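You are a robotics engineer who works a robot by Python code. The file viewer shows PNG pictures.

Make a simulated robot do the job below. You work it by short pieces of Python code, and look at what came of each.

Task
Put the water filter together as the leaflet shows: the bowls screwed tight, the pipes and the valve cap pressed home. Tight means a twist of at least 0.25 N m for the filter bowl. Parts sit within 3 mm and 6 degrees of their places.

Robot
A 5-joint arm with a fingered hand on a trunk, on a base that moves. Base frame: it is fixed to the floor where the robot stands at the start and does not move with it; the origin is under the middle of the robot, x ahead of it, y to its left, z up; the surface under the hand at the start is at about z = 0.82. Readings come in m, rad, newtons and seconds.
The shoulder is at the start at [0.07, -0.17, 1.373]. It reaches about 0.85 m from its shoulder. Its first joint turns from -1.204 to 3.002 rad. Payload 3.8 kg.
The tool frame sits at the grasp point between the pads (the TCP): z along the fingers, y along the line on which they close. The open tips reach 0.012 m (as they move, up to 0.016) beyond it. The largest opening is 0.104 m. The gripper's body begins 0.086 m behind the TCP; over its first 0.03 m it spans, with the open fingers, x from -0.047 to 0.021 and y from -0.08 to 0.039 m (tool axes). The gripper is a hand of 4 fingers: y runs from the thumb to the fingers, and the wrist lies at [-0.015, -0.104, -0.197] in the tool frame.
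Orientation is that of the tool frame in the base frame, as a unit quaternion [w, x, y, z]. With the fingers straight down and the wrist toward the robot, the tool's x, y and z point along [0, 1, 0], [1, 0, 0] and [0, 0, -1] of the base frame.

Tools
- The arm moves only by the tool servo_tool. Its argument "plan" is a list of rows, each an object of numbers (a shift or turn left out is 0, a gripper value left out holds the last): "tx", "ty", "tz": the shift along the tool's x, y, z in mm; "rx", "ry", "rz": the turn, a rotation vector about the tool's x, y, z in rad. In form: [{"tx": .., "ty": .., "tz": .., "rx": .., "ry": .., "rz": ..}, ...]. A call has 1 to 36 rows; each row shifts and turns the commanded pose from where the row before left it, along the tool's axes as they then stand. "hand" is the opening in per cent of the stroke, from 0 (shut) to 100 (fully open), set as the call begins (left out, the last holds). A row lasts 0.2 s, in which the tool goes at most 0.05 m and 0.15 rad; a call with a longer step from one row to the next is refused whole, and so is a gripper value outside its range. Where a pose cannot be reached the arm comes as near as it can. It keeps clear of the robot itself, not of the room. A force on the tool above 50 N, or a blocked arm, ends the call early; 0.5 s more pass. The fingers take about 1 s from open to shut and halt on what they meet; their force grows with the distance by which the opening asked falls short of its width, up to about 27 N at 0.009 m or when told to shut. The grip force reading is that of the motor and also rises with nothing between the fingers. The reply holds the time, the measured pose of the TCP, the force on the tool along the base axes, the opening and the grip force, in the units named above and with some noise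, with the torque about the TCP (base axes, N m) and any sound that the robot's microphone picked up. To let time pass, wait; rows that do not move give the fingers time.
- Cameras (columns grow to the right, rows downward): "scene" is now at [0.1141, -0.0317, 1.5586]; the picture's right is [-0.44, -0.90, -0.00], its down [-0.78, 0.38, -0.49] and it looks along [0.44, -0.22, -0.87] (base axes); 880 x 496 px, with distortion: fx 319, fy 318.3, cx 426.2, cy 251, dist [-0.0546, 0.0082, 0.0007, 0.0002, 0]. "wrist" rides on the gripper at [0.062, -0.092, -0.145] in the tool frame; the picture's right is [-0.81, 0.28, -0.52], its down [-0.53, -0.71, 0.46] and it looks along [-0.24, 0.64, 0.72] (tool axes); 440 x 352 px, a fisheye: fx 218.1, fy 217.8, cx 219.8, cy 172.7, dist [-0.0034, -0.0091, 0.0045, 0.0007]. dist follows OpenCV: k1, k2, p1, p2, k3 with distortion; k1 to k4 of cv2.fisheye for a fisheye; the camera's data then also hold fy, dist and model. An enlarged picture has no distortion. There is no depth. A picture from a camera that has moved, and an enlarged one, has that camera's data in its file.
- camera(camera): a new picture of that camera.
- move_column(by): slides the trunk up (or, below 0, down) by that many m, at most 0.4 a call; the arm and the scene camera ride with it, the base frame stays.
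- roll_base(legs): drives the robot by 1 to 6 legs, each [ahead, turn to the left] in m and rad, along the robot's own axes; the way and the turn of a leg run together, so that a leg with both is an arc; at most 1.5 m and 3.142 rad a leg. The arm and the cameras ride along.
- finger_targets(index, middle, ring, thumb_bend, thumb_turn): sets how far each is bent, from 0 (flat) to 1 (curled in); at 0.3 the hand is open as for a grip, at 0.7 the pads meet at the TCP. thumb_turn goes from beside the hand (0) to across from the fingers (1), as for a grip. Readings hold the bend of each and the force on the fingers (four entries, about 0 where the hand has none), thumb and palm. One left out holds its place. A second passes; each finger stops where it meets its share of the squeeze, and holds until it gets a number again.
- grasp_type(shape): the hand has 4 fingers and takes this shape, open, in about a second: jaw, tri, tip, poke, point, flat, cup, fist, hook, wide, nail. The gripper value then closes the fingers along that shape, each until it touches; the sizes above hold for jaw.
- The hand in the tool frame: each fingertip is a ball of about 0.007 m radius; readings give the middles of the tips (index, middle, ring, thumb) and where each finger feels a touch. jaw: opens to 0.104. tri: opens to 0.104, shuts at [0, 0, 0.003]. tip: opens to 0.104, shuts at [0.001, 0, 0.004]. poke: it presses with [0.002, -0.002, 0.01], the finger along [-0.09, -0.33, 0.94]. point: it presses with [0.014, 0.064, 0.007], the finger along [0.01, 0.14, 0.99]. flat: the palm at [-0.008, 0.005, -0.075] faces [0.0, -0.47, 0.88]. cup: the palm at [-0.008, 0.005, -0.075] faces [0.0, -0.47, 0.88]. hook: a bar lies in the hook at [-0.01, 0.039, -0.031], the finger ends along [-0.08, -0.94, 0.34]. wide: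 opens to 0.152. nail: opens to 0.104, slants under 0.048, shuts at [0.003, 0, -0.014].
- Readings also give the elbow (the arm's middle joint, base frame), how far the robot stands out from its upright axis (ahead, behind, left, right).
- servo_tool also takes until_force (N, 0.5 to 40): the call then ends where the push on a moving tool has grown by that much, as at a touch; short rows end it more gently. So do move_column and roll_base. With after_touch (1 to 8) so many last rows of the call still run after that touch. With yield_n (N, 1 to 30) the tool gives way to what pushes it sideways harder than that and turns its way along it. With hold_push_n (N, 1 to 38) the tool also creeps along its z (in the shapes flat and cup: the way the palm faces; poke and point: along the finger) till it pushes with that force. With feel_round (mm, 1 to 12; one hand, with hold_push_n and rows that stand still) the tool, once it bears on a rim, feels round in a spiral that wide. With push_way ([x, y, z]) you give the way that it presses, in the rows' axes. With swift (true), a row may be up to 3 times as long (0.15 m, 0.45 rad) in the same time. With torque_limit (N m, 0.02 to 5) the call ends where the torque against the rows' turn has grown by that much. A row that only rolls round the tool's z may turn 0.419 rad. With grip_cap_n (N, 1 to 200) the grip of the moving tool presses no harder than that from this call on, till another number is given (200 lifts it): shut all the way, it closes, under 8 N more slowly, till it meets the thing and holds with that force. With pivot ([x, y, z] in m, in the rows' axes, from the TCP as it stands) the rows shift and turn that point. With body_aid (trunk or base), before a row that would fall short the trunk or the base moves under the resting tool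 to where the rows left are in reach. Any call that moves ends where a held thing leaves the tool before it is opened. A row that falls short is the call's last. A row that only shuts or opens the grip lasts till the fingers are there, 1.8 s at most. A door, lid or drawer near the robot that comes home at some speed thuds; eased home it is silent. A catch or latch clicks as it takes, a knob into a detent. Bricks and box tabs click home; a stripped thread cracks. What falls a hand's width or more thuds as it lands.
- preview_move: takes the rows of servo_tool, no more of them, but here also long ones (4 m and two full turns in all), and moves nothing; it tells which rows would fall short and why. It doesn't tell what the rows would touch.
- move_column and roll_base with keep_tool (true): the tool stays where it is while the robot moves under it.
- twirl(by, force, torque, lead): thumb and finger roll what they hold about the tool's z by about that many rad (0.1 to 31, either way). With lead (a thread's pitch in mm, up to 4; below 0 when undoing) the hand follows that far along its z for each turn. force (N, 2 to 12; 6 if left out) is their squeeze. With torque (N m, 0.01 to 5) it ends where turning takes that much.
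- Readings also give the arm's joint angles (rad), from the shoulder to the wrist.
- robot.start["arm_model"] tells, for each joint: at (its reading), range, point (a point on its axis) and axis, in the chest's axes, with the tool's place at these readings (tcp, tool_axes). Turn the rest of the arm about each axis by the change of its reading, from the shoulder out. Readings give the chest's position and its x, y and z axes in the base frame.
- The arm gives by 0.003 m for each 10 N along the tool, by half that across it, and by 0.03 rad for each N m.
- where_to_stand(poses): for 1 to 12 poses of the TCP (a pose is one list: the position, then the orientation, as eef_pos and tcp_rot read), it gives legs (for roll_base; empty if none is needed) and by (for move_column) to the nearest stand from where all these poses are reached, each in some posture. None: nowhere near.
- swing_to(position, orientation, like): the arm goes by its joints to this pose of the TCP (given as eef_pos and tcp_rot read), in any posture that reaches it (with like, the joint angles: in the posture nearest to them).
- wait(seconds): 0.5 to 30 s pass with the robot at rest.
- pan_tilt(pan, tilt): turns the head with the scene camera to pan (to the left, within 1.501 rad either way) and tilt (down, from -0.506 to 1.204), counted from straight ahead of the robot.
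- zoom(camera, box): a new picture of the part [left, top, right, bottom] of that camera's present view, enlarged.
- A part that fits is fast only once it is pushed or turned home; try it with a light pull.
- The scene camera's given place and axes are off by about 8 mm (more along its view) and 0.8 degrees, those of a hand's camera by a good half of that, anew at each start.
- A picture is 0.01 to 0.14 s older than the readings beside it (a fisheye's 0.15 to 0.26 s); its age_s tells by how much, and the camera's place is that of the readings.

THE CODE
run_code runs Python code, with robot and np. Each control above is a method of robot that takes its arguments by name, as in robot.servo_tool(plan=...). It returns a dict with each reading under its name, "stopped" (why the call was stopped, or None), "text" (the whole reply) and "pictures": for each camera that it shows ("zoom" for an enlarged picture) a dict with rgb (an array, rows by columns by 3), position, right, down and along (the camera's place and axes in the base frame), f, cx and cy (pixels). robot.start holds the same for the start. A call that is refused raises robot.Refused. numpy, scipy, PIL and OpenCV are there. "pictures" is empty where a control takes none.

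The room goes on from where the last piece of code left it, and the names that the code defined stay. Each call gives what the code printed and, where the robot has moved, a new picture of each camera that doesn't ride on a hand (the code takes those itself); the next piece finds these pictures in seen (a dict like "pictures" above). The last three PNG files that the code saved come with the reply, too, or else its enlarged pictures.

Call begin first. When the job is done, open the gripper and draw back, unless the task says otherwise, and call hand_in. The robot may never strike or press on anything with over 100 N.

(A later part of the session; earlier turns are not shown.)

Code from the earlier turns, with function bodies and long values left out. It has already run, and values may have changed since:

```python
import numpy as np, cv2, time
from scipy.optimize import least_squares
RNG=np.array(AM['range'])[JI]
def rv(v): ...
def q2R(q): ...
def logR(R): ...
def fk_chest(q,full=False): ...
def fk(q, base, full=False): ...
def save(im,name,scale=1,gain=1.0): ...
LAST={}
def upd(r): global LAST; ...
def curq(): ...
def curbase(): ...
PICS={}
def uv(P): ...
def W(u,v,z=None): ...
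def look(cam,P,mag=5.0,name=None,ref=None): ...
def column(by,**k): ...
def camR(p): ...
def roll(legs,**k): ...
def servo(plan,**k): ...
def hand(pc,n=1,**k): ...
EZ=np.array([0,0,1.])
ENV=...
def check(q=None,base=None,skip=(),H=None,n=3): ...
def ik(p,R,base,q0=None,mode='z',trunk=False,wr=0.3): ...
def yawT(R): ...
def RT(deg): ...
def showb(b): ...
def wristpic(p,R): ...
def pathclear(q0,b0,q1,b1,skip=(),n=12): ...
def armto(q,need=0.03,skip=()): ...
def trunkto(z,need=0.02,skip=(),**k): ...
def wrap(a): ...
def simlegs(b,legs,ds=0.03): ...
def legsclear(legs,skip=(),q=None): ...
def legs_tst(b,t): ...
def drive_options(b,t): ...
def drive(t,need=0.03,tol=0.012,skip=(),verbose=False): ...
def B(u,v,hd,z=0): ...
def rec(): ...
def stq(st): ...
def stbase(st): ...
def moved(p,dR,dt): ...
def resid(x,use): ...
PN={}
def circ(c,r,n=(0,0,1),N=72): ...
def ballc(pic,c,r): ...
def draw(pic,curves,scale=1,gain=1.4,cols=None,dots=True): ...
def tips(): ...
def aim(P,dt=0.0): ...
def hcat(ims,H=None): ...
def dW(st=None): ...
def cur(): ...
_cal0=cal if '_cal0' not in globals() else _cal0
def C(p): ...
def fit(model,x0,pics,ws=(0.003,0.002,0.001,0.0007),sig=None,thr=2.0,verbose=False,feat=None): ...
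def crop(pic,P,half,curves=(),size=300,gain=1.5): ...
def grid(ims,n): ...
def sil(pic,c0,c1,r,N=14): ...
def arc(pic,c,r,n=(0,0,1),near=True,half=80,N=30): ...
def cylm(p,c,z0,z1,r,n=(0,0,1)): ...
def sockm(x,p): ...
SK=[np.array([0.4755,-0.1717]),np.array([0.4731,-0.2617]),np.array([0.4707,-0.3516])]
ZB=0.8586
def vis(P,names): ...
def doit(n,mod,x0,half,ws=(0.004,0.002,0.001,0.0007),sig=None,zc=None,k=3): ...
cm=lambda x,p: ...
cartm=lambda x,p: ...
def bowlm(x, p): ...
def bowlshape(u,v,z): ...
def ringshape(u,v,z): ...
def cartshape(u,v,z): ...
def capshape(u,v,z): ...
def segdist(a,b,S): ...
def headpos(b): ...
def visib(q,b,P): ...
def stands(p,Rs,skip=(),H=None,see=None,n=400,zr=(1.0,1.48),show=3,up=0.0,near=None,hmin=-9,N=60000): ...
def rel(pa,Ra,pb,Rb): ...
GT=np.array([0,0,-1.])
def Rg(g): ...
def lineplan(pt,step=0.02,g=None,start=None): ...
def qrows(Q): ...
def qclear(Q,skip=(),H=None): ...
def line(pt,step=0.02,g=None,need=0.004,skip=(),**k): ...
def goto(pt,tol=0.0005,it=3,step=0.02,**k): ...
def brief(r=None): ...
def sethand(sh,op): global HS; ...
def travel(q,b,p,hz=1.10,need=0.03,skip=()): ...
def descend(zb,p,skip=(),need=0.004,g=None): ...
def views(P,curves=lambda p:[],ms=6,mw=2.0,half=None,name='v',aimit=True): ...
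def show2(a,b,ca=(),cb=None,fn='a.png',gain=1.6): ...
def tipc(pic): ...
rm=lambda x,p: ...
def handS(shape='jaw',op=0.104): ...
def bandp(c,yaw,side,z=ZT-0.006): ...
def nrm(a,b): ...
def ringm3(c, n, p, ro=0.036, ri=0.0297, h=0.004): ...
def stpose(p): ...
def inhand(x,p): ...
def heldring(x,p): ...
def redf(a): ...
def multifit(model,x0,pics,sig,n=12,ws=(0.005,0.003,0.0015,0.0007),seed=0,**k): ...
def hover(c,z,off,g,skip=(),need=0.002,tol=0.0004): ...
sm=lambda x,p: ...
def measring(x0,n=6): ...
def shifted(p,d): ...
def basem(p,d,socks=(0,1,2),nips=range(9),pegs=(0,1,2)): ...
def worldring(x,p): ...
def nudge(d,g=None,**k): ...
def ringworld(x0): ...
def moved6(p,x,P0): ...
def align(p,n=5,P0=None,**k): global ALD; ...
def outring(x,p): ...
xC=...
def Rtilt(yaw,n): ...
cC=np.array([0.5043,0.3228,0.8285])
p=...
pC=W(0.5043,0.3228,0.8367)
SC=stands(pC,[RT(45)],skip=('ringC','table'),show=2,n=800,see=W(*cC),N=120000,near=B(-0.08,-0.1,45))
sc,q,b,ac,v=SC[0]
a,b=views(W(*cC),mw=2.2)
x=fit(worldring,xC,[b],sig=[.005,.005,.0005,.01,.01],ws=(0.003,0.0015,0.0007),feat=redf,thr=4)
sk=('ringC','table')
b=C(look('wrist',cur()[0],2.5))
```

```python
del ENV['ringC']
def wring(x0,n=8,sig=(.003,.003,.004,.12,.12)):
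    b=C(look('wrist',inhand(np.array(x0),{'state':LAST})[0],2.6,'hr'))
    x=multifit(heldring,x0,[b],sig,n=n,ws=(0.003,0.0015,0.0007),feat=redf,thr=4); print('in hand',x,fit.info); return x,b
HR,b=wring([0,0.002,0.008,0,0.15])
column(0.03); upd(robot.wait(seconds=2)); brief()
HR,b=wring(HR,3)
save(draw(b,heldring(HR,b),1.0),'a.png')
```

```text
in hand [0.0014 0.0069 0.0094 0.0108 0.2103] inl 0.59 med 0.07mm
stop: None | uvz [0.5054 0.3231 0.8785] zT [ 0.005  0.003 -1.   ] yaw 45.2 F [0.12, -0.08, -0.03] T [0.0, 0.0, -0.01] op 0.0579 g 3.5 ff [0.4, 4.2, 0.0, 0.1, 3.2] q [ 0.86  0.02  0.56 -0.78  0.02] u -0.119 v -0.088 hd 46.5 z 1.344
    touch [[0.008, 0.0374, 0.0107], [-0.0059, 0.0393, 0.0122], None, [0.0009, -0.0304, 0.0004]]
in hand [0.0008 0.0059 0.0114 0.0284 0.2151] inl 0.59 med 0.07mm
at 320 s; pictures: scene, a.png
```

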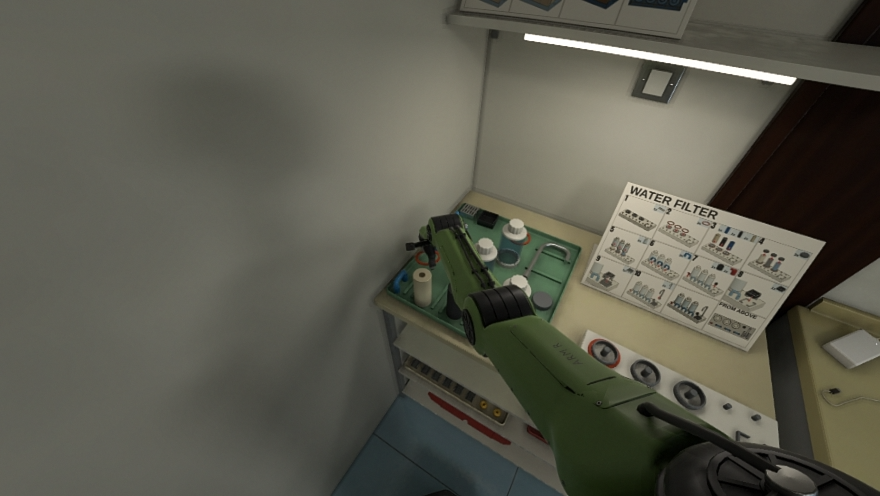

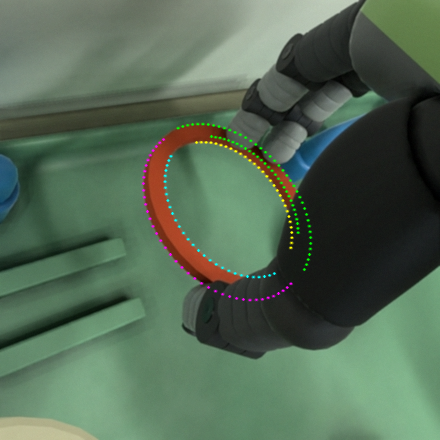

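```python
c,nn=inhand(HR,{'state':LAST}); print(uv(c))
nudge([0.501-uv(c)[0],0.321-uv(c)[1],0])
column(-0.033); column(-0.008,until_force=1.5); brief()
hand(79,4); column(0.035); brief()
a,b=views(W(*cC),mw=2.2,aimit=False)
xC=multifit(worldring,[0.501,0.321,0.827,0.125,0.0],[a,b],[.002,.002,.001,.03,.03],n=5,ws=(0.003,0.0015,0.0007),feat=redf,thr=4); print(xC,fit.info)
save(draw(b,worldring(xC,b),1.0),'a.png')
Hp=handS('tip',0.018)
for y in (30,40,50,60,70):
    R=RT(y); stands(W(*xC[:2],0.8375)-R[:,1]*0.0325,[R],skip=('table',),H=Hp,show=1,n=300,hmin=-0.001,near=curbase())
```

```text
[0.5091 0.3279 0.8671]
stop: the force on the tool changed by as much as was asked; the commanded pose is now the measured one | uvz [0.4977 0.3165 0.8398] zT [ 0.003  0.003 -1.   ] yaw 45.1 F [-0.4, 0.0, 1.0] T [0.03, -0.02, 0.0] op 0.058 g 3.8 ff [0.7, 4.2, 0.0, 0.0, 3.3] q [ 0.8   0.02  0.69 -0.84  0.02] u -0.117 v -0.089 hd 46.5 z 1.307
    touch [[0.0109, 0.0371, 0.0119], [-0.0063, 0.0383, 0.0121], None, [0.0011, -0.031, 0.0012]]
stop: None | uvz [0.4984 0.316  0.8735] zT [ 0.002  0.001 -1.   ] yaw 45.1 F [-0.4, 0.4, 0.5] T [0.05, 0.0, 0.02] op 0.0831 g 0.1 ff [0.1, 0.1, 0.0, 0.0, 0.0] q [ 0.79  0.02  0.71 -0.85  0.02] u -0.117 v -0.088 hd 46.5 z 1.340
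[0.5042 0.3222 0.825  0.1011 0.0059] inl 0.42 med 0.22mm
yaw 30 hand ('cream', -0.0014)
yaw 40 ('cream', 0.0021) sc 2.41 [ 0.66  0.13  0.67 -0.69  0.17] u -0.130 v -0.076 hd 52.2 z 1.379 ('black', 0.0439) vis 0.000
yaw 50 ('rails', 0.0042) sc 2.37 [ 0.69 -0.02  0.65 -0.7  -0.03] u -0.077 v -0.117 hd 47.9 z 1.370 ('black', 0.0428) vis 0.000
yaw 60 ('rails', 0.0064) sc 2.15 [ 0.98 -0.06  0.62 -0.95 -0.06] u -0.038 v -0.256 hd 54.4 z 1.221 ('bowl2', 0.0427) vis 0.000
yaw 70 ('rails', 0.0089) sc 1.46 [-0.59  0.79  0.65  0.25  1.38] u -0.052 v -0.070 hd 117.3 z 1.474 ('bowl2', 0.0251) vis 0.000
at 326 s; pictures: scene, a.png
```

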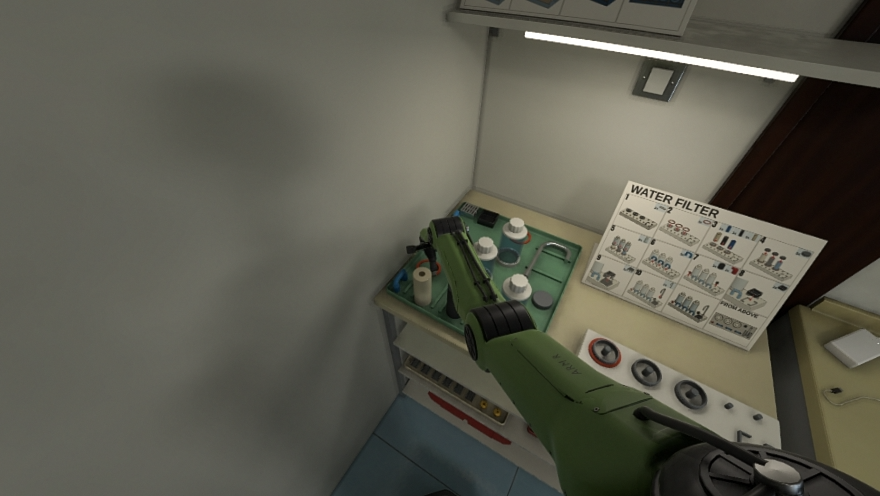

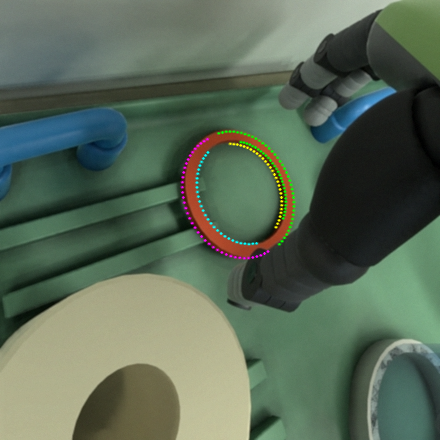

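```python
src=r'''
def fixyaw(p,R,zs=None,hds=None,skip=(),show=True):
    """heading (turn on the spot) and trunk that give the wanted yaw at p"""
    b0=curbase()
    def f(x):
        b=b0.copy(); b[2]=x[5]; b[3]=x[6]; P,Rr=fk(x[:5],b)
        return np.r_[(P-p)*100,logR(Rr@R.T)*30,(x[6]-(b0[3] if zs is None else zs))*0.3,(x[5]-b0[2])*0.02]
    s=least_squares(f,np.r_[curq(),b0[2],min(b0[3],1.48)],bounds=(np.r_[RNG[:,0]+0.02,-9,0.8],np.r_[RNG[:,1]-0.02,9,1.485]))
    b=b0.copy(); b[2:]=s.x[5:]
    if show: print('fixyaw',s.x[:5].round(2),showb(b),'err %.4f'%np.linalg.norm(s.fun[:6]),check(s.x[:5],b,skip,n=2))
    return s.x[:5],b
def turnto(h,need=0.005,skip=(),tol=0.003):
    for i in range(3):
        d=wrap(h-curbase()[2])
        if abs(d)<tol: break
        m=legsclear([[0,d]],skip)
        if m[0]<need: raise RuntimeError('turn too close %s'%(m,))
        roll([[0,d]])
'''
open('/workdir/lib20.py','w').write(src); exec(src)
xC=fit(worldring,[0.502,0.322,0.8269,0.127,0.007],[b],sig=[.005,.005,.0003,.005,.005],ws=(0.002,0.0012,0.0007),feat=redf,thr=4); print(xC,fit.info)
sethand('tip',0.018)
R=RT(51); pC=W(*xC[:2],0.8375)-R[:,1]*0.0325
q,bb=fixyaw(pC,R,zs=1.31,skip=('table',))
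line(W(0.49,0.30,0.97),need=0.005)
turnto(bb[2]); goto(np.array([*pC[:2],0.96]),tol=0.001); 
descend(bb[3]+0.02,pC+[0,0,0.02],need=0.003); brief(); print(check())
a,b=views(W(*cC),mw=2.2,aimit=False)
x=fit(worldring,xC,[b],sig=[.005,.005,.0003,.005,.005],ws=(0.002,0.0012,0.0007),feat=redf,thr=4); print(x,fit.info)
p,R=cur(); print(R.T@(W(*x[:3])-p))
show2(a,b,worldring(x,a)+tipc(a),worldring(x,b)+tipc(b))
```

```text
[0.5023 0.3221 0.8282 0.1279 0.0056] inl 0.77 med 0.12mm
fixyaw [ 0.91 -0.19  0.42 -0.71 -0.2 ] u -0.117 v -0.088 hd 33.2 z 1.306 err 0.0000 {'hand': [('rails', 0.0025), ('cream', 0.01)], 'arm': [('black', 0.0428), ('cream', 0.0559)], 'body': [('wallL', 0.1796)]}
Traceback (most recent call last):
  File "code74", line 27, in <module>
    turnto(bb[2]); goto(np.array([*pC[:2],0.96]),tol=0.001);
    ~~~~~~^^^^^^^
RuntimeError: turn too close (-0.0125, ('hand', 'bowl2', 'u -0.117 v -0.088 hd 36.5 z 1.340'))
at 331 s; pictures: scene
```

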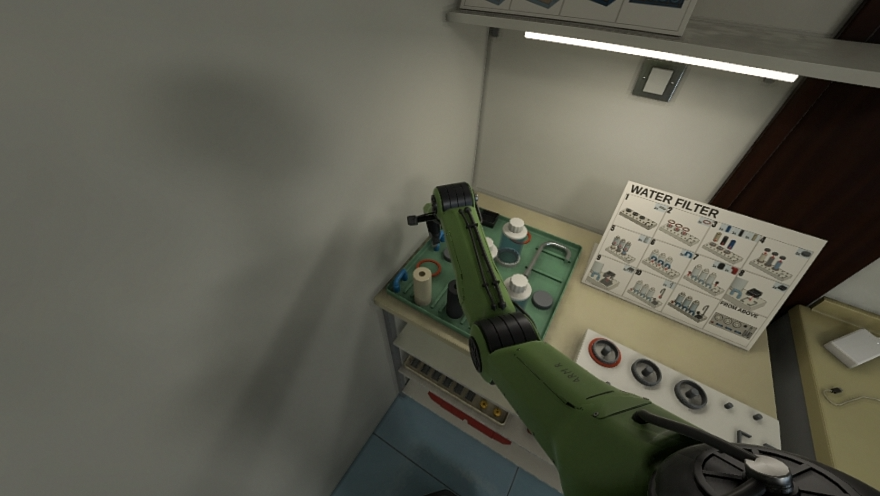

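```python
R=RT(45.5); pC=W(*xC[:2],0.8375)-R[:,1]*0.0325
bb=curbase(); bb[3]=1.33
q,e=ik(pC,R,bb); print(q,e,yawT(fk(q,bb)[1]),check(q,bb,skip=('table',)))
goto(np.array([*pC[:2],0.96]),tol=0.001)
goto(pC+[0,0,0.025],need=0.003,tol=0.001); brief(); print(check())
a,b=views(W(*cC),mw=2.2,aimit=False)
x=fit(worldring,xC,[b],sig=[.005,.005,.0003,.005,.005],ws=(0.002,0.0012,0.0007),feat=redf,thr=4); print(x,fit.info)
p,R=cur(); print(R.T@(W(*x[:3])-p))
show2(a,b,worldring(x,a)+tipc(a),worldring(x,b)+tipc(b))
```

```text
[ 0.6756  0.0171  0.8264 -0.8565  0.0224] 8.951879766717678e-17 44.89077213429022 {'hand': [('rails', 0.0015), ('cream', 0.0045), ('black', 0.0264)], 'arm': [('black', 0.043), ('cream', 0.051)], 'body': [('wallL', 0.1797)]}
stop: None | uvz [0.4798 0.2981 0.8626] zT [-0.005 -0.003 -1.   ] yaw 44.9 F [-0.3, 0.3, -0.9] T [0.01, -0.01, -0.02] op 0.0178 g 0.1 ff [0.0, 0.0, 0.1, 0.1, 0.0] q [ 0.68  0.02  0.88 -0.92  0.02] u -0.117 v -0.089 hd 46.5 z 1.341
{'hand': [('cream', 0.0147), ('rails', 0.022), ('table', 0.0326)], 'arm': [('black', 0.0697), ('cream', 0.0758)], 'body': [('table', 0.1553)]}
[0.5024 0.3217 0.8307 0.1309 0.0055] inl 0.52 med 0.10mm
[0.0007 0.0329 0.0317]
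at 334 s; pictures: scene, a.png
```

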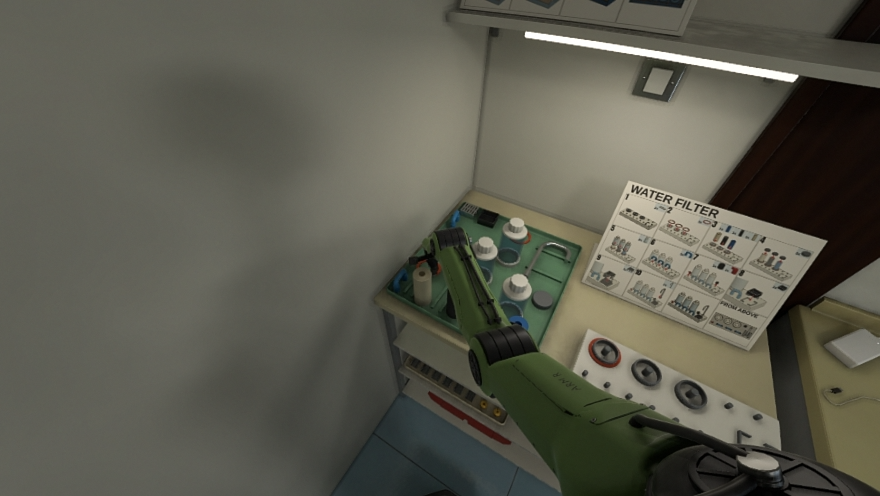

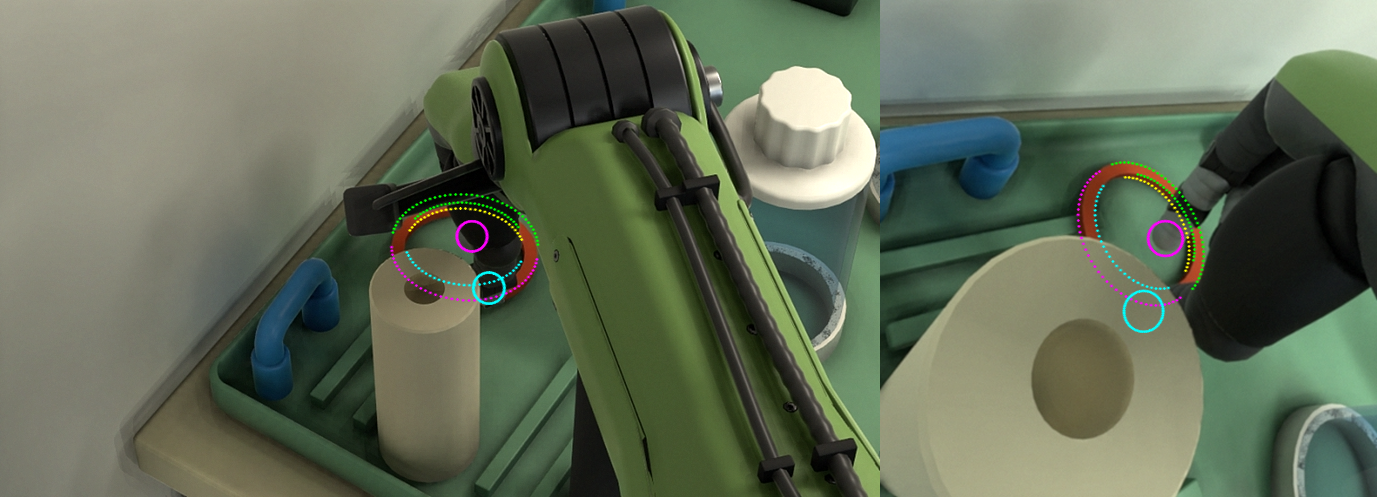

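```python
p,R=cur(); line(p-R[:,0]*0.006+R[:,1]*0.0008,need=0.003); brief()
column(-0.017); column(-0.012,until_force=2.0); brief()
column(0.001)
servo([{}]*8,hand=0,grip_cap_n=8); brief(); print(LAST['fingertips'])
column(0.012); brief()
column(0.03); brief()
HR,b=wring([0.002,0.033,0.007,0,0.05])
save(draw(b,heldring(HR,b),1.0),'a.png')
```

```text
stop: None | uvz [0.4839 0.2945 0.8642] zT [ 0.002  0.001 -1.   ] yaw 44.3 F [-0.7, -0.5, -0.1] T [-0.01, -0.01, 0.01] op 0.0178 g 0.2 ff [0.0, 0.0, 0.0, 0.0, 0.0] q [ 0.67  0.02  0.9  -0.92  0.03] u -0.117 v -0.089 hd 46.5 z 1.341
stop: the force on the tool changed by as much as was asked; the commanded pose is now the measured one | uvz [0.4841 0.2955 0.8377] zT [ 0.002 -0.001 -1.   ] yaw 44.3 F [-0.5, 0.6, 0.8] T [-0.03, -0.02, 0.01] op 0.0178 g 0.1 ff [0.0, 0.0, 0.1, 0.0, 0.3] q [ 0.67  0.02  0.88 -0.91  0.03] u -0.117 v -0.089 hd 46.5 z 1.315
    touch [None, None, None, [0.0037, -0.0203, 0.0121]]
stop: None | uvz [0.4846 0.2945 0.837 ] zT [ 0.004  0.001 -1.   ] yaw 44.3 F [0.04, -0.13, -0.08] T [-0.02, 0.0, -0.01] op 0.0037 g 8.1 ff [6.8, 0.0, 0.0, 0.1, 6.7] q [ 0.68  0.02  0.88 -0.9   0.03] u -0.118 v -0.089 hd 46.5 z 1.319
    touch [[0.0006, 0.004, 0.0026], None, None, [0.0016, -0.0005, 0.003]]
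[[0.0016, 0.0085, 0.0048], [-0.0089, -0.0023, -0.0583], [-0.0262, -0.0042, -0.0663], [0.0016, -0.0068, 0.0027]]
stop: None | uvz [0.4846 0.294  0.8503] zT [ 0.004  0.001 -1.   ] yaw 44.3 F [0.2, -0.1, -0.1] T [-0.01, -0.02, -0.02] op 0.0038 g 7.6 ff [6.9, 0.0, 0.0, 0.1, 6.8] q [ 0.68  0.02  0.87 -0.9   0.03] u -0.117 v -0.088 hd 46.5 z 1.330
    touch [[0.0014, 0.0036, 0.0034], None, None, [0.0004, -0.0012, 0.0026]]
stop: None | uvz [0.4862 0.2944 0.8784] zT [ 0.004  0.001 -1.   ] yaw 44.3 F [0.0, 0.2, -0.5] T [0.01, 0.03, 0.04] op 0.0038 g 8.5 ff [6.8, 0.0, 0.1, 0.1, 6.7] q [ 0.68  0.02  0.87 -0.9   0.03] u -0.117 v -0.089 hd 46.5 z 1.360
    touch [[0.001, 0.0043, 0.0021], None, None, [0.0003, -0.0006, 0.0035]]
in hand [ 0.0069  0.033   0.0069 -0.0087  0.1329] inl 0.28 med 0.19mm
at 343 s; pictures: scene, a.png
```

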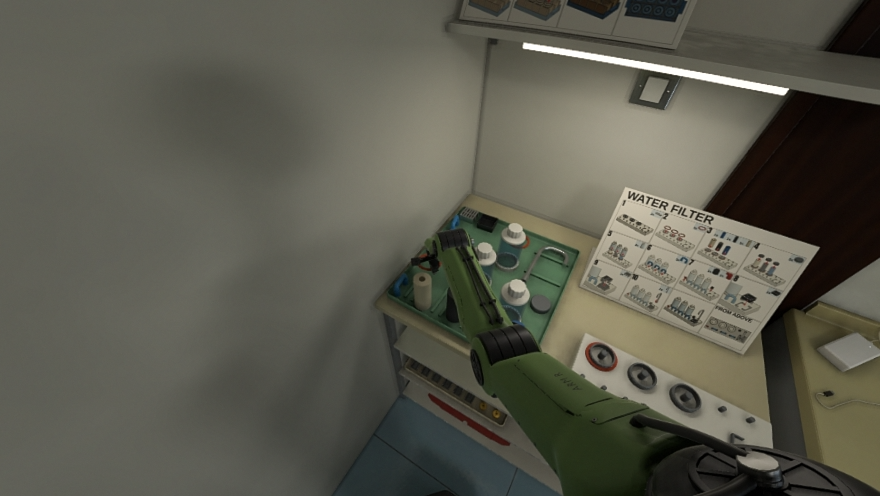

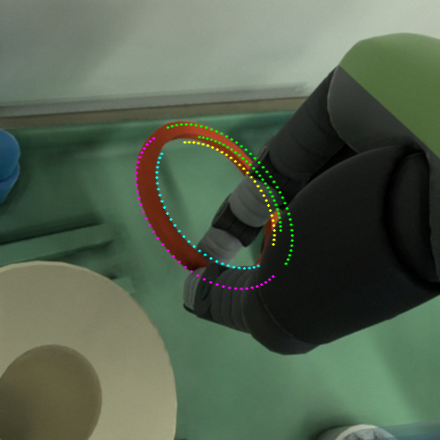

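```python
def heldringS(HR):
    c=HR[:3]; n=nrm(HR[3],HR[4])*[1,1,-1]; return np.c_[circ(c,0.033,n,16),np.full(16,0.004)]
HELD=heldringS(HR)
trunkto(1.47,need=0.003); line(cur()[0]+W(-0.01,-0.04,0.06),need=0.005); brief()
tgt=W(*SK[1],0.876)
S=stands(tgt-RT(0)@HR[:3],[RT(y) for y in (-10,0,10)],skip=('socks','ringA'),show=1,n=400,see=tgt+W(0,0.02,0),near=curbase(),zr=(1.15,1.35))
sc,q,bb,ac,v=max(S,key=lambda s:s[0])
travel(q,bb,tgt-fk(q,bb)[1]@HR[:3],hz=1.04); brief()
trunkto(bb[3]+0.03)
hover(SK[1],0.90,HR[:3],GT,skip=()); brief()
aim(tgt)
HR,a,b=measring(HR,8)
show2(a,b,heldring(HR,a)+sm(SK[1],a),heldring(HR,b)+sm(SK[1],b))
```

```text
stop: None | uvz [0.4731 0.2545 1.0489] zT [ 0.002  0.006 -1.   ] yaw 40.8 F [-0.6, 0.4, 0.0] T [0.01, -0.06, 0.02] op 0.0035 g 8.1 ff [6.7, 0.0, 0.0, 0.1, 6.8] q [ 0.55  0.06  1.32 -1.22  0.09] u -0.117 v -0.088 hd 46.5 z 1.468
    touch [[0.0009, 0.0043, 0.0021], None, None, [0.0009, -0.0026, 0.003]]
yaw -10 ('fbase', 0.0091) sc 2.69 [ 0.84  0.08  1.23 -1.43  0.09] u -0.261 v -0.035 hd -2.1 z 1.175 ('fbase', 0.1567) vis 0.030
yaw 0 ('fbase', 0.0091) sc 2.65 [ 0.84  0.08  1.23 -1.43  0.09] u -0.291 v -0.160 hd 7.9 z 1.175 ('nips', 0.1561) vis 0.027
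yaw 10 ('fbase', 0.0091) sc 2.60 [ 0.84 -0.    1.27 -1.47 -0.  ] u -0.282 v -0.239 hd 9.9 z 1.163 ('nips', 0.1514) vis 0.025
stop: None | uvz [ 0.4382 -0.263   1.0403] zT [-0.     0.003 -1.   ] yaw -9.1 F [-0.2, -0.5, -0.2] T [0.02, -0.01, -0.01] op 0.0048 g 8.3 ff [7.3, 0.1, 0.0, 0.0, 7.2] q [ 0.84  0.07  1.23 -1.42  0.09] u -0.263 v -0.037 hd -2.0 z 1.335
    touch [[0.0017, 0.0034, 0.0018], None, None, [0.0012, -0.002, 0.0026]]
stop: None | uvz [ 0.439  -0.2633  0.9064] zT [-0.001  0.001 -1.   ] yaw -8.8 F [0.6, 0.6, -0.7] T [0.0, -0.01, 0.0] op 0.0022 g 8.3 ff [6.5, 0.0, 0.0, 0.0, 6.5] q [ 0.83  0.07  1.23 -1.42  0.08] u -0.263 v -0.036 hd -2.1 z 1.205
    touch [[0.001, 0.0029, 0.003], None, None, [0.0006, -0.0018, 0.003]]
ring [ 0.0058  0.0357  0.0086 -0.0895  0.052 ] inl 0.39 med 0.14mm world [ 0.4744 -0.2638  0.8986] [ 0.0377 -0.0958  0.9947]
at 363 s; pictures: scene, a.png
```

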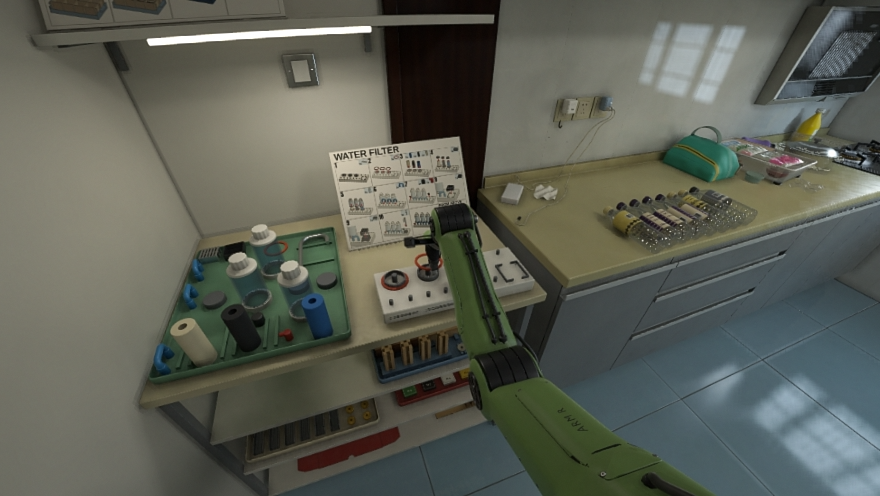

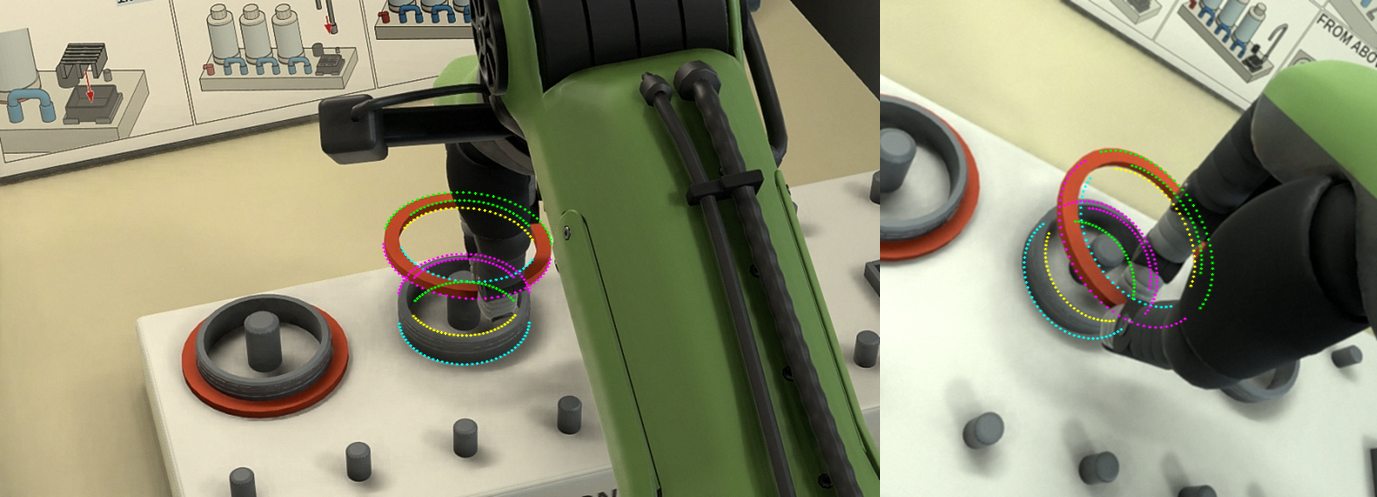

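```python
HELD=np.zeros((0,4))
nt=nrm(HR[3],HR[4])*[1,1,-1]; g=nt-np.array([-0.01,0.125,0]); g/=np.linalg.norm(g)
hover(SK[1],0.881,HR[:3],g); brief(); print(check())
c,nn=inhand(HR,{'state':LAST}); ALD=np.zeros(6)
xw,a,b=ringworld([*uv(c),*uv(nn)[:2]])
nudge([*(SK[1]-xw[:2]+[0.0003,0]),0]); brief()
xw,a,b=ringworld([*SK[1],*xw[2:]])
show2(a,b,worldring(xw,a)[:3],worldring(xw,b)[:3])
```

```text
stop: None | uvz [ 0.4376 -0.2636  0.8924] zT [-0.077 -0.077 -0.994] yaw -1.6 F [-0.5, 0.3, 1.3] T [0.03, -0.02, 0.02] op 0.0022 g 8.4 ff [6.5, 0.0, 0.0, 0.0, 6.5] q [ 0.88  0.06  1.11 -1.42 -0.08] u -0.263 v -0.036 hd -2.1 z 1.205
    touch [[0.0004, 0.0033, 0.0031], None, None, [0.0011, -0.0021, 0.0033]]
{'hand': [('socks', 0.0061), ('fbase', 0.0246), ('nips', 0.0282)], 'arm': [('nips', 0.1738), ('fbase', 0.1758)], 'body': [('wallL', 0.1135)]}
d [ 1.3 -1.3  1.4] r [ 2.  -0.5 -3.2] inl 0.60 med 0.12mm
ring [ 0.4726 -0.2613  0.8827  0.1312 -0.0128] inl 0.51 med 0.08mm
stop: None | uvz [ 0.4405 -0.2655  0.8948] zT [-0.077 -0.077 -0.994] yaw -1.6 F [0.8, -0.3, 0.2] T [-0.02, 0.0, 0.05] op 0.0022 g 8.6 ff [6.5, 0.0, 0.0, 0.1, 6.5] q [ 0.88  0.06  1.1  -1.41 -0.08] u -0.263 v -0.036 hd -2.1 z 1.205
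    touch [[0.0013, 0.0033, 0.003], None, None, [0.0008, -0.0017, 0.0028]]
d [-1.3 -0.9 -0.5] r [ 2.   2.7 -1.5] inl 0.62 med 0.13mm
ring [ 0.4681 -0.2598  0.8888  0.1402 -0.0075] inl 0.41 med 0.23mm
at 365 s; pictures: scene, a.png
```

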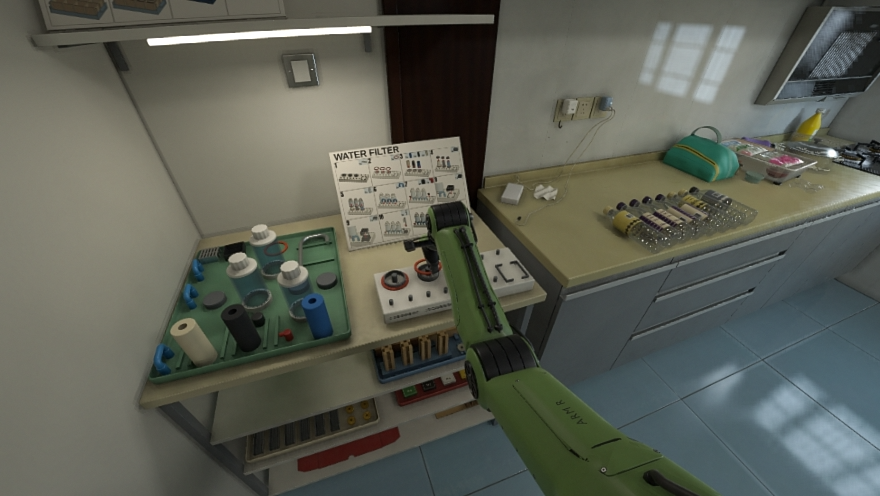

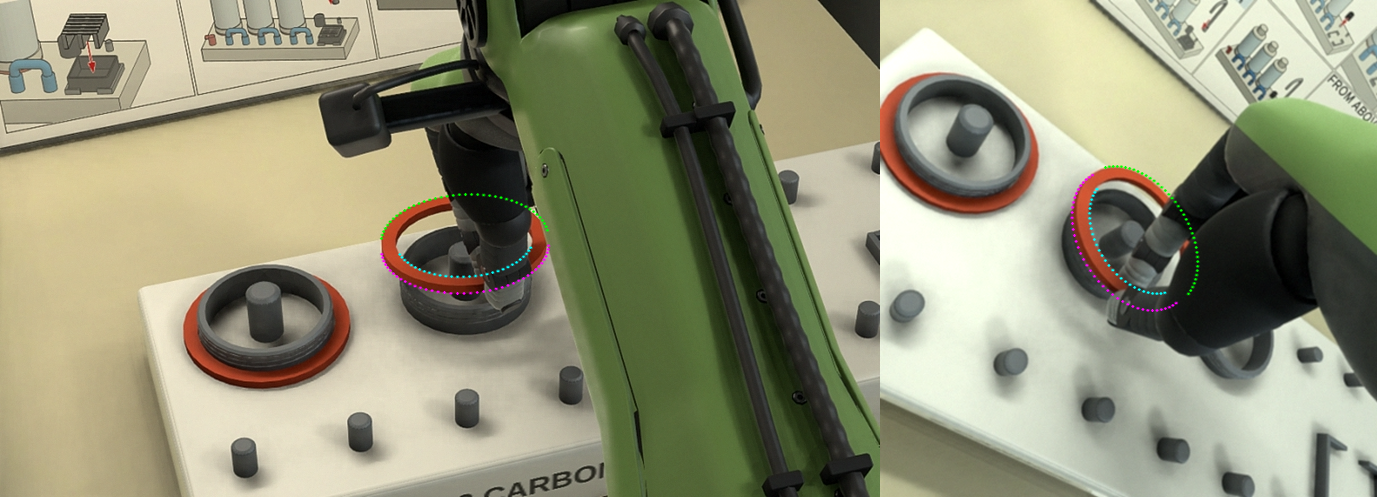

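```python
def pos(): return uv(cur()[0])
upd(robot.wait(seconds=1)); print('wait',pos(),curq())
servo([{}]*2); print('zero',pos(),curq())
for d in ([0,0,0.001],[0.001,0,0],[-0.002,0,0],[0,0.002,0],[0,0,-0.001]):
    p0=pos(); nudge(d); p1=pos(); upd(robot.wait(seconds=0.7)); print(d,((p1-p0)*1000).round(1),((pos()-p0)*1000).round(1),curq(),curbase()[3])
print(LAST['text'])
```

```text
wait [ 0.4404 -0.2657  0.8946] [ 0.885  0.065  1.103 -1.414 -0.075]
zero [ 0.4404 -0.2657  0.8946] [ 0.885  0.065  1.103 -1.414 -0.075]
[0, 0, 0.001] [-1.5  1.8  0.9] [-1.5  1.7  1. ] [ 0.885  0.065  1.105 -1.415 -0.075] 1.2052
[0.001, 0, 0] [ 2.1 -1.1 -0.3] [ 2.1 -1.3 -0.3] [ 0.888  0.065  1.096 -1.412 -0.075] 1.2052
[-0.002, 0, 0] [-2.4  0.2  0. ] [-2.4  0.3 -0.1] [ 0.885  0.065  1.107 -1.417 -0.075] 1.2052
[0, 0.002, 0] [-0.9 -0.   0.3] [-1.   0.   0.1] [ 0.88   0.063  1.114 -1.421 -0.073] 1.2052
[0, 0, -0.001] [ 1.4  2.2 -2.7] [ 1.4  2.3 -2.7] [ 0.88   0.061  1.11  -1.415 -0.073] 1.2052
time_s: 372.8
eef_pos: [0.3644, -0.3603, 0.894]
tcp_rot: [-0.006, 0.794, 0.606, -0.053]
ft_force: [0.1, -0.2, 0.2]
mean force: [0.19, 0.02, 0.22]
torque: [-0.01, -0.02, 0.01]
opening: 0.0037
gripper_force: 7.8
shape: tip
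bend: [0.7, 1.0, 1.0, 0.71, 1.0]
finger forces: [7.0, 0.0, 0.1, 0.0, 7.0, 0.0]
fingertips: [[0.0006, 0.0075, 0.0042], [-0.0093, -0.0025, -0.0576], [-0.0262, -0.0042, -0.0663], [0.0006, -0.0071, 0.0029]]
touch: [[-0.0004, 0.0034, 0.0029], -, -, [0.0012, -0.0019, 0.003]]
joint angles: [0.88, 0.061, 0.0, 1.11, 0.0, -1.415, -0.073]
elbow: [0.0225, -0.2507, 1.0109]
trunk travel left (down, up): [-0.657, 0.283]
robot x, y, heading: [-0.264, 0.0251, -0.283]
stands out: [0.76, 0.272, 0.309, 0.309]
chest position: [-0.2638, 0.0282, 1.2052]
chest axes: [[0.961, -0.2765, -0.0001], [0.2765, 0.961, 0.0001], [0.0, -0.0002, 1.0]]
head pan, tilt: [-0.288, 0.661]
at 373 s; pictures: scene
```

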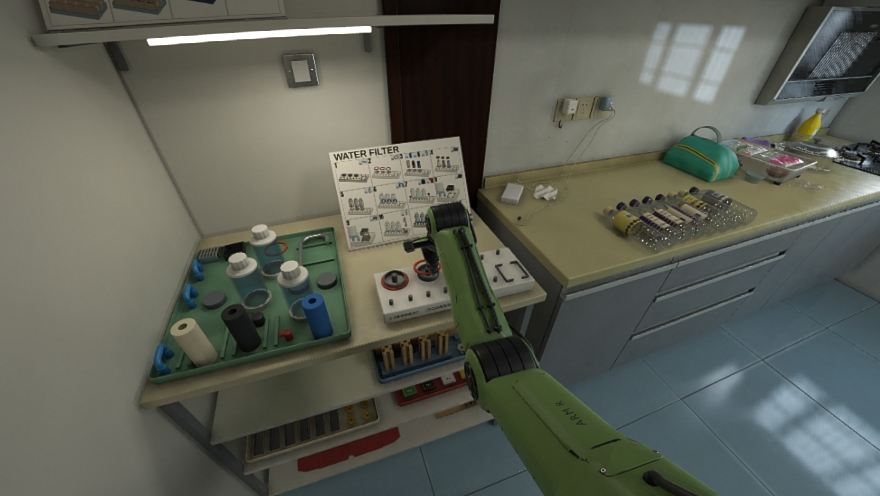

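```python
def chestT(st):
    U,S_,Vt=np.linalg.svd(np.array(st['chest axes']).T); return np.array(st['chest position']),U@Vt
def fkst(st,x=None):
    c,Rc=chestT(st); p,R=fk_chest(stq(st)); return c+Rc@p,Rc@R
print('true TCP by PnP minus reading / minus FK  (table axes, mm), rotation (mrad)')
for i in range(8):
    p=PICS[f'w{i}_0']; st=p['state']
    pt=_cal0(p,np.r_[PN[i]*1e-3,0]); pm=_cal0(p)
    dR=camR(pt)@camR(pm).T; pe,Re=np.array(st['eef_pos']),q2R(st['tcp_rot'])
    Pt=pt['position']+dR@(pe-pm['position']); Rt_=dR@Re
    pf,Rf=fkst(st)
    print(i,(uv(Pt-pe)*1e3).round(1),(uv(Pt-pf)*1e3).round(1),'|',(uv(logR(Rt_@Re.T))*1e3).round(1),(uv(logR(Rt_@Rf.T))*1e3).round(1))
seen_=set()
for n,p in PICS.items():
    st=p['state']; key=tuple(st['eef_pos'])
    if key in seen_: continue
    seen_.add(key); pf,Rf=fkst(st); c,Rc=chestT(st)
    print(n,stq(st).round(2),(Rc.T@(np.array(st['eef_pos'])-pf)*1e3).round(1),(Rc.T@logR(q2R(st['tcp_rot'])@Rf.T)*1e3).round(1))
```

```text
true TCP by PnP minus reading / minus FK  (table axes, mm), rotation (mrad)
0 [-2.8 -1.7 -1.5] [-1.8 -2.6 -1.3] | [ 0.8  1.  -1.5] [1.1 0.8 2.1]
1 [-2.2 -1.7 -2. ] [-1.8 -3.7 -1. ] | [ 0.8  0.3 -2.2] [-1.2  1.3 -0.5]
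2 [-1.5 -1.4 -1.7] [-0.8 -1.2 -1.7] | [-0.   2.7 -0.8] [-0.3  2.4  2.5]
3 [-1.7 -2.2 -1.3] [-1.5 -3.8 -1.7] | [-0.2  1.5 -2.7] [ 0.2  1.7 -3.1]
4 [-1.3 -2.  -1.8] [-0.5 -2.5 -0.8] | [-0.4 -0.6 -0.6] [ 0.9 -0.3  2.7]
5 [-1.8 -1.1 -1.9] [-1.4 -2.4 -1. ] | [ 0.2  1.3 -2.1] [ 0.6  0.9 -2.6]
6 [-2.2 -1.  -0.8] [-1.6 -2.7 -0.1] | [ 2.3  1.9 -1.3] [ 1.3  0.4 -1.2]
7 [-0.5 -0.3 -1.4] [-0.9 -1.6 -0.3] | [ 1.4  0.5 -3.5] [ 1.6 -0.5 -3.6]
l [ 0.   1.5  2.  -1.   0. ] [-0.1  0.7  0.3] [-0.7 -1.8  0.7]
c1_0 [-0.   1.5  2.  -1.   0. ] [ 1.7 -0.1 -1. ] [ 2.4 -1.3  0.7]
c2_0 [-0.11  1.59  2.   -0.99  0.09] [-0.3  1.1 -0.8] [-0.7  1.  -2.1]
c2_1 [-0.11  1.59  2.   -1.    0.09] [-0.2  1.7 -0.8] [-0.4  0.8 -0.1]
shelf [-0.01  1.52  2.   -1.    0.02] [-0.1 -0.3 -0. ] [ 0.5 -0.7  1.6]
c3_0 [-0.03  1.54  2.   -1.    0.04] [ 0.2 -1.1 -2.5] [-1.9 -2.9  0.3]
self1 [ 0.2  0.3  1.9 -1.9  2.6] [ 0.3 -0.2 -0.5] [-1.2 -0.8  1.7]
self2 [ 0.2  0.3  1.9 -1.9 -0.3] [-0.   0.4 -2.6] [ 0.4 -0.8  0.7]
tmp [ 0.88  0.06  1.1  -1.41 -0.08] [ 1.4 -1.7 -0.4] [2.  0.7 0. ]
hand_a [0.3 1.2 1.8 0.6 0. ] [ 1.7  0.2 -1.2] [-1.1 -0.6  0.4]
hand_jaw [0.3  1.2  1.8  0.38 1.82] [0.8 0.9 0.4] [-0.2  0.4 -1.6]
hand_jaw20 [0.3  1.2  1.8  0.38 1.82] [0.7 0.9 0.3] [-0.2  0.5 -1.6]
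w4 [ 1.    0.34  1.07 -1.72  0.39] [ 0.8 -0.5  1. ] [1.3 0.3 3.2]
w5 [ 0.68  0.13  1.28 -1.38  1.09] [ 0.4 -1.2  1. ] [ 0.3 -0.4 -0.5]
w6 [ 0.38  0.26  1.76 -1.44  1.92] [ 0.6 -1.7  0.7] [-1.  -1.4  0.1]
w7 [ 0.53  0.04  1.74 -1.58  2.66] [-0.4 -1.2  1.2] [ 0.2 -1.  -0.1]
w3 [ 0.21  0.41  1.63 -0.22  0.01] [ 0.2 -1.6 -0.4] [ 0.4  0.2 -0.4]
w2 [ 0.5   0.15  1.13 -0.04 -1.01] [0.7 0.1 0.1] [-0.3 -0.3  3.2]
w1 [ 0.71  0.14  1.35 -0.89 -1.91] [ 0.4 -2.1  1. ] [-2.   1.   1.7]
w0 [ 0.48 -0.06  1.83 -1.25 -2.58] [ 1.  -0.9  0.2] [ 0.3 -0.2  3.6]
t0 [ 0.52  0.17  1.4  -1.3   0.25] [ 0.7 -2.4  0.3] [-1.5 -1.7  0.9]
hr [ 0.68  0.02  0.87 -0.9   0.03] [ 0.4 -1.1 -0.7] [-2.   1.6 -0.8]
at 373 s; pictures: none, as the robot has not moved
```

```python
src=r'''
def truetcp(b,**k):
    """TCP pose from the wrist picture registered on the base"""
    align(b,**k); P,R=stpose(b); return P+ALD[:3],rv(ALD[3:])@R
def pinch2hr(x,pin):
    # x: azimuth, tilt x, tilt y, dy, dz
    n=nrm(x[1],x[2])*[1,1,-1]; d=np.array([np.sin(x[0]),np.cos(x[0]),0]); d=d-n*(n@d); d/=np.linalg.norm(d)
    c=np.array(pin)+[0,x[3],x[4]]+0.0329*d-0.002*n; return np.r_[c,x[1],x[2]]
def ringstate(x0,k,mw=2.0):
    tch=[t for t in LAST['touch'] if t is not None]; pin=np.mean(tch,0)
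    a,b=views(W(*SK[k],0.875),mw=mw,aimit=False)
    def mod(x,p):
        c,n=inhand(pinch2hr(np.r_[x[:3],0,0],pin),p); return ringm3(c,n,p,ro=x[3],ri=x[4])
    x=multifit(mod,x0,[b],[.04,.03,.03,.0002,.0002],n=4,ws=(0.002,0.0012,0.0006),feat=redf,thr=4); inf=fit.info
    H=pinch2hr(np.r_[x[:3],0,0],pin); P,R=truetcp(b); c=uv(P+R@H[:3]); n=uv(R@(nrm(H[3],H[4])*[1,1,-1]))
    xs=fit(lambda y,p:ringm3(W(y[0],y[1],c[2]),W(*n),p,ro=x[3],ri=x[4]),c[:2],[a],ws=(0.002,0.001,0.0006),feat=redf,thr=4)
    print('ring',x,inf,align.info,'\n  centre',c,'n',n,'scene says',xs,fit.info,'target',SK[k])
    return x,c,n,xs,a,moved6(b,ALD,stpose(b)[0])
'''
open('/workdir/lib21.py','w').write(src); exec(src)
xr,c,n,xs,a,b=ringstate([0.17,-0.08,0.055,0.036,0.0297],1)
show2(a,b,worldring([*c,*n[:2]],a)[:3],worldring([*c,*n[:2]],b)[:3])
```

```text
ring [ 0.2418 -0.1044 -0.0005  0.0335  0.0274] inl 0.44 med 0.18mm d [-0.3 -1.3 -0.1] r [ 1.3  2.  -1.8] inl 0.63 med 0.14mm 
  centre [ 0.4712 -0.2568  0.8853] n [ 0.0745 -0.0301  0.9968] scene says [ 0.4707 -0.2567] inl 0.37 med 0.27mm target [ 0.4731 -0.2617]
at 373 s; pictures: a.png
```

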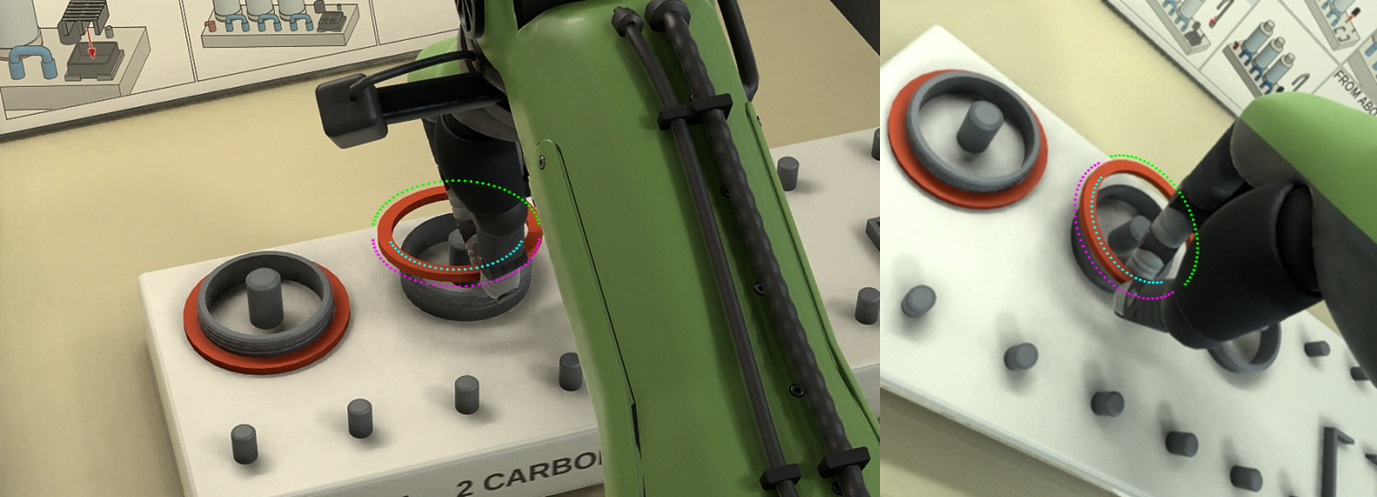

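```python
y=fit(lambda x,p:ringm3(W(x[0],x[1],ZB),EZ,p,ro=x[2])[:2],[*SK[0],0.036],[b],ws=(0.002,0.001,0.0006),feat=redf,thr=4); print('seated ring',y,fit.info)
def ringworld(x0,n=8,a=None,b=None):
    if a is None:
        a,b=views(W(*x0[:3]),mw=2.0,aimit=False); b=align(b); print(align.info)
    x=multifit(worldring,x0,[a,b],[.002,.0015,.002,.02,.02],n=n,ws=(0.003,0.0015,0.0006),feat=redf,thr=4); print('ring',x,fit.info); return x,a,b
for s in ([0.4735,-0.259,0.8815,0.13,-0.01],[0.470,-0.257,0.885,0.13,-0.01],[0.476,-0.260,0.879,0.13,-0.01]): xw,a,b=ringworld(s,5,a,b)
save(hcat([crop(p,W(*xw[:3]),0.05,worldring(xw,p),480,1.2) for p in (a,b)]),'a.png')
```

```text
seated ring [ 0.4769 -0.1722  0.0357] inl 0.78 med 0.15mm
ring [ 0.4726 -0.2593  0.8835  0.1396 -0.0173] inl 0.51 med 0.11mm
ring [ 0.4726 -0.2593  0.8835  0.1397 -0.017 ] inl 0.51 med 0.10mm
ring [ 0.4726 -0.2593  0.8836  0.1395 -0.0172] inl 0.51 med 0.11mm
at 373 s; pictures: a.png
```

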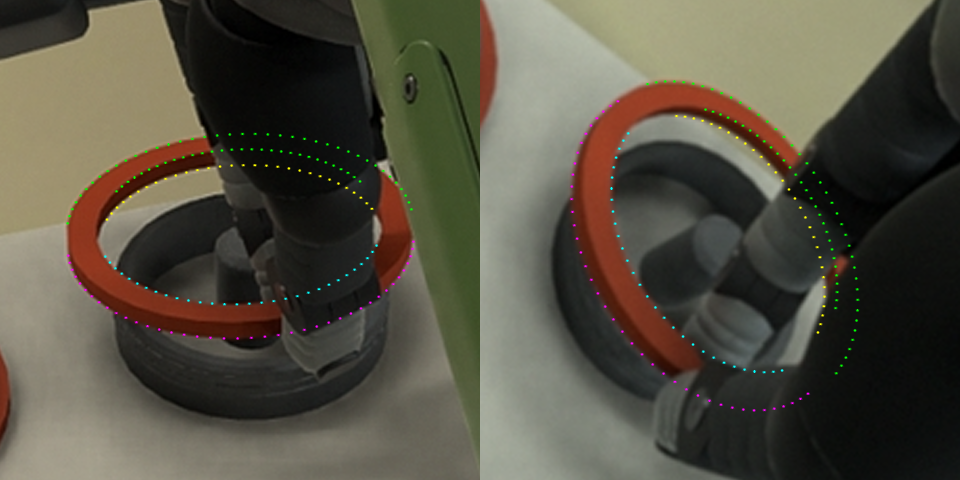

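```python
nudge([0.002,-0.0026,0]); nudge([0,0,-0.006]); 
nudge([0,0,-0.007],step=0.002,until_force=1.5); brief()
xw,a,b=ringworld([0.4742,-0.2617,0.872,0.14,-0.017])
save(hcat([crop(p,W(*xw[:3]),0.05,worldring(xw,p)[:2],480,1.2) for p in (a,b)]),'a.png')
```

```text
stop: stopped in row 4: the force on the tool changed by as much as was asked; the commanded pose now lies on the row's line, as far along as the tool got | uvz [ 0.4406 -0.2658  0.8849] zT [-0.077 -0.079 -0.994] yaw -1.7 F [0.4, 1.1, 0.6] T [0.01, 0.0, -0.01] op 0.004 g 7.9 ff [8.3, 0.0, 0.0, 0.0, 6.9] q [ 0.87  0.06  1.08 -1.38 -0.08] u -0.263 v -0.036 hd -2.0 z 1.205
    touch [[-0.0005, 0.0039, 0.0038], None, None, [0.0006, -0.0017, 0.0027]]
    stopped in row 4 the force on the tool changed by as much as was asked; the commanded pose now lies on the row's line, as far along as the tool got
d [-0.3 -1.2 -0.7] r [-0.   2.4 -2.1] inl 0.63 med 0.11mm
ring [ 0.4741 -0.2624  0.8737  0.1385 -0.0126] inl 0.49 med 0.08mm
at 376 s; pictures: scene, a.png
```

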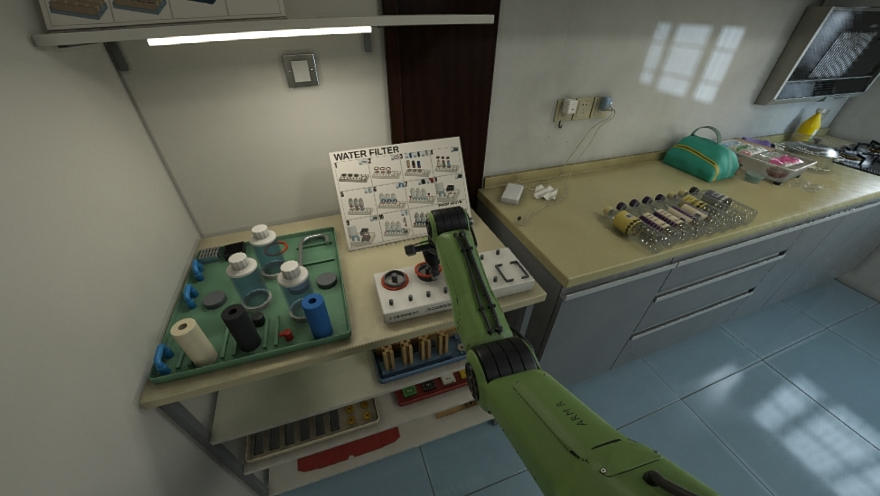

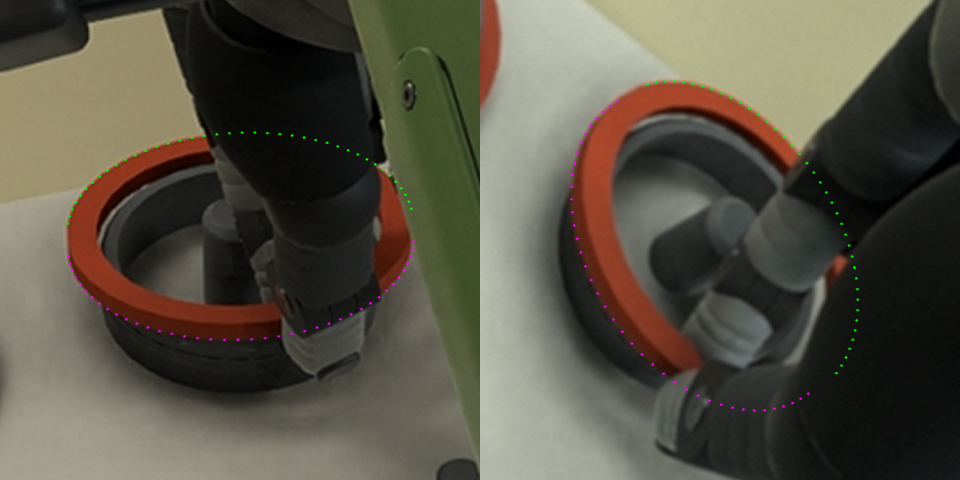

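```python
nudge([-0.0012,0.0006,0.0],until_force=2); hand(12,4); brief()
nudge([0,0,0.03])
a,b=views(W(*SK[1],0.865),mw=2.2,aimit=False); b=align(b)
x=multifit(outring,[*SK[1],0.860,0,0],[a,b],[.001,.001,.003,.08,.08],n=5,ws=(0.002,0.001,0.0006),feat=redf,thr=4); print(x,fit.info)
save(hcat([crop(p,W(*SK[1],0.862),0.045,outring([*SK[1],ZB,0,0],p),420,1.2) for p in (a,b)]),'a.png')
```

```text
stop: None | uvz [ 0.4383 -0.2649  0.8839] zT [-0.078 -0.078 -0.994] yaw -1.6 F [0.23, -0.39, 0.19] T [0.01, -0.01, 0.01] op 0.0143 g 0.1 ff [0.1, 0.0, 0.1, 0.0, 0.0] q [ 0.87  0.06  1.09 -1.39 -0.07] u -0.263 v -0.036 hd -2.0 z 1.205
[ 0.474  -0.263   0.8567  0.0042 -0.0076] inl 0.61 med 0.14mm
at 379 s; pictures: scene, a.png
```

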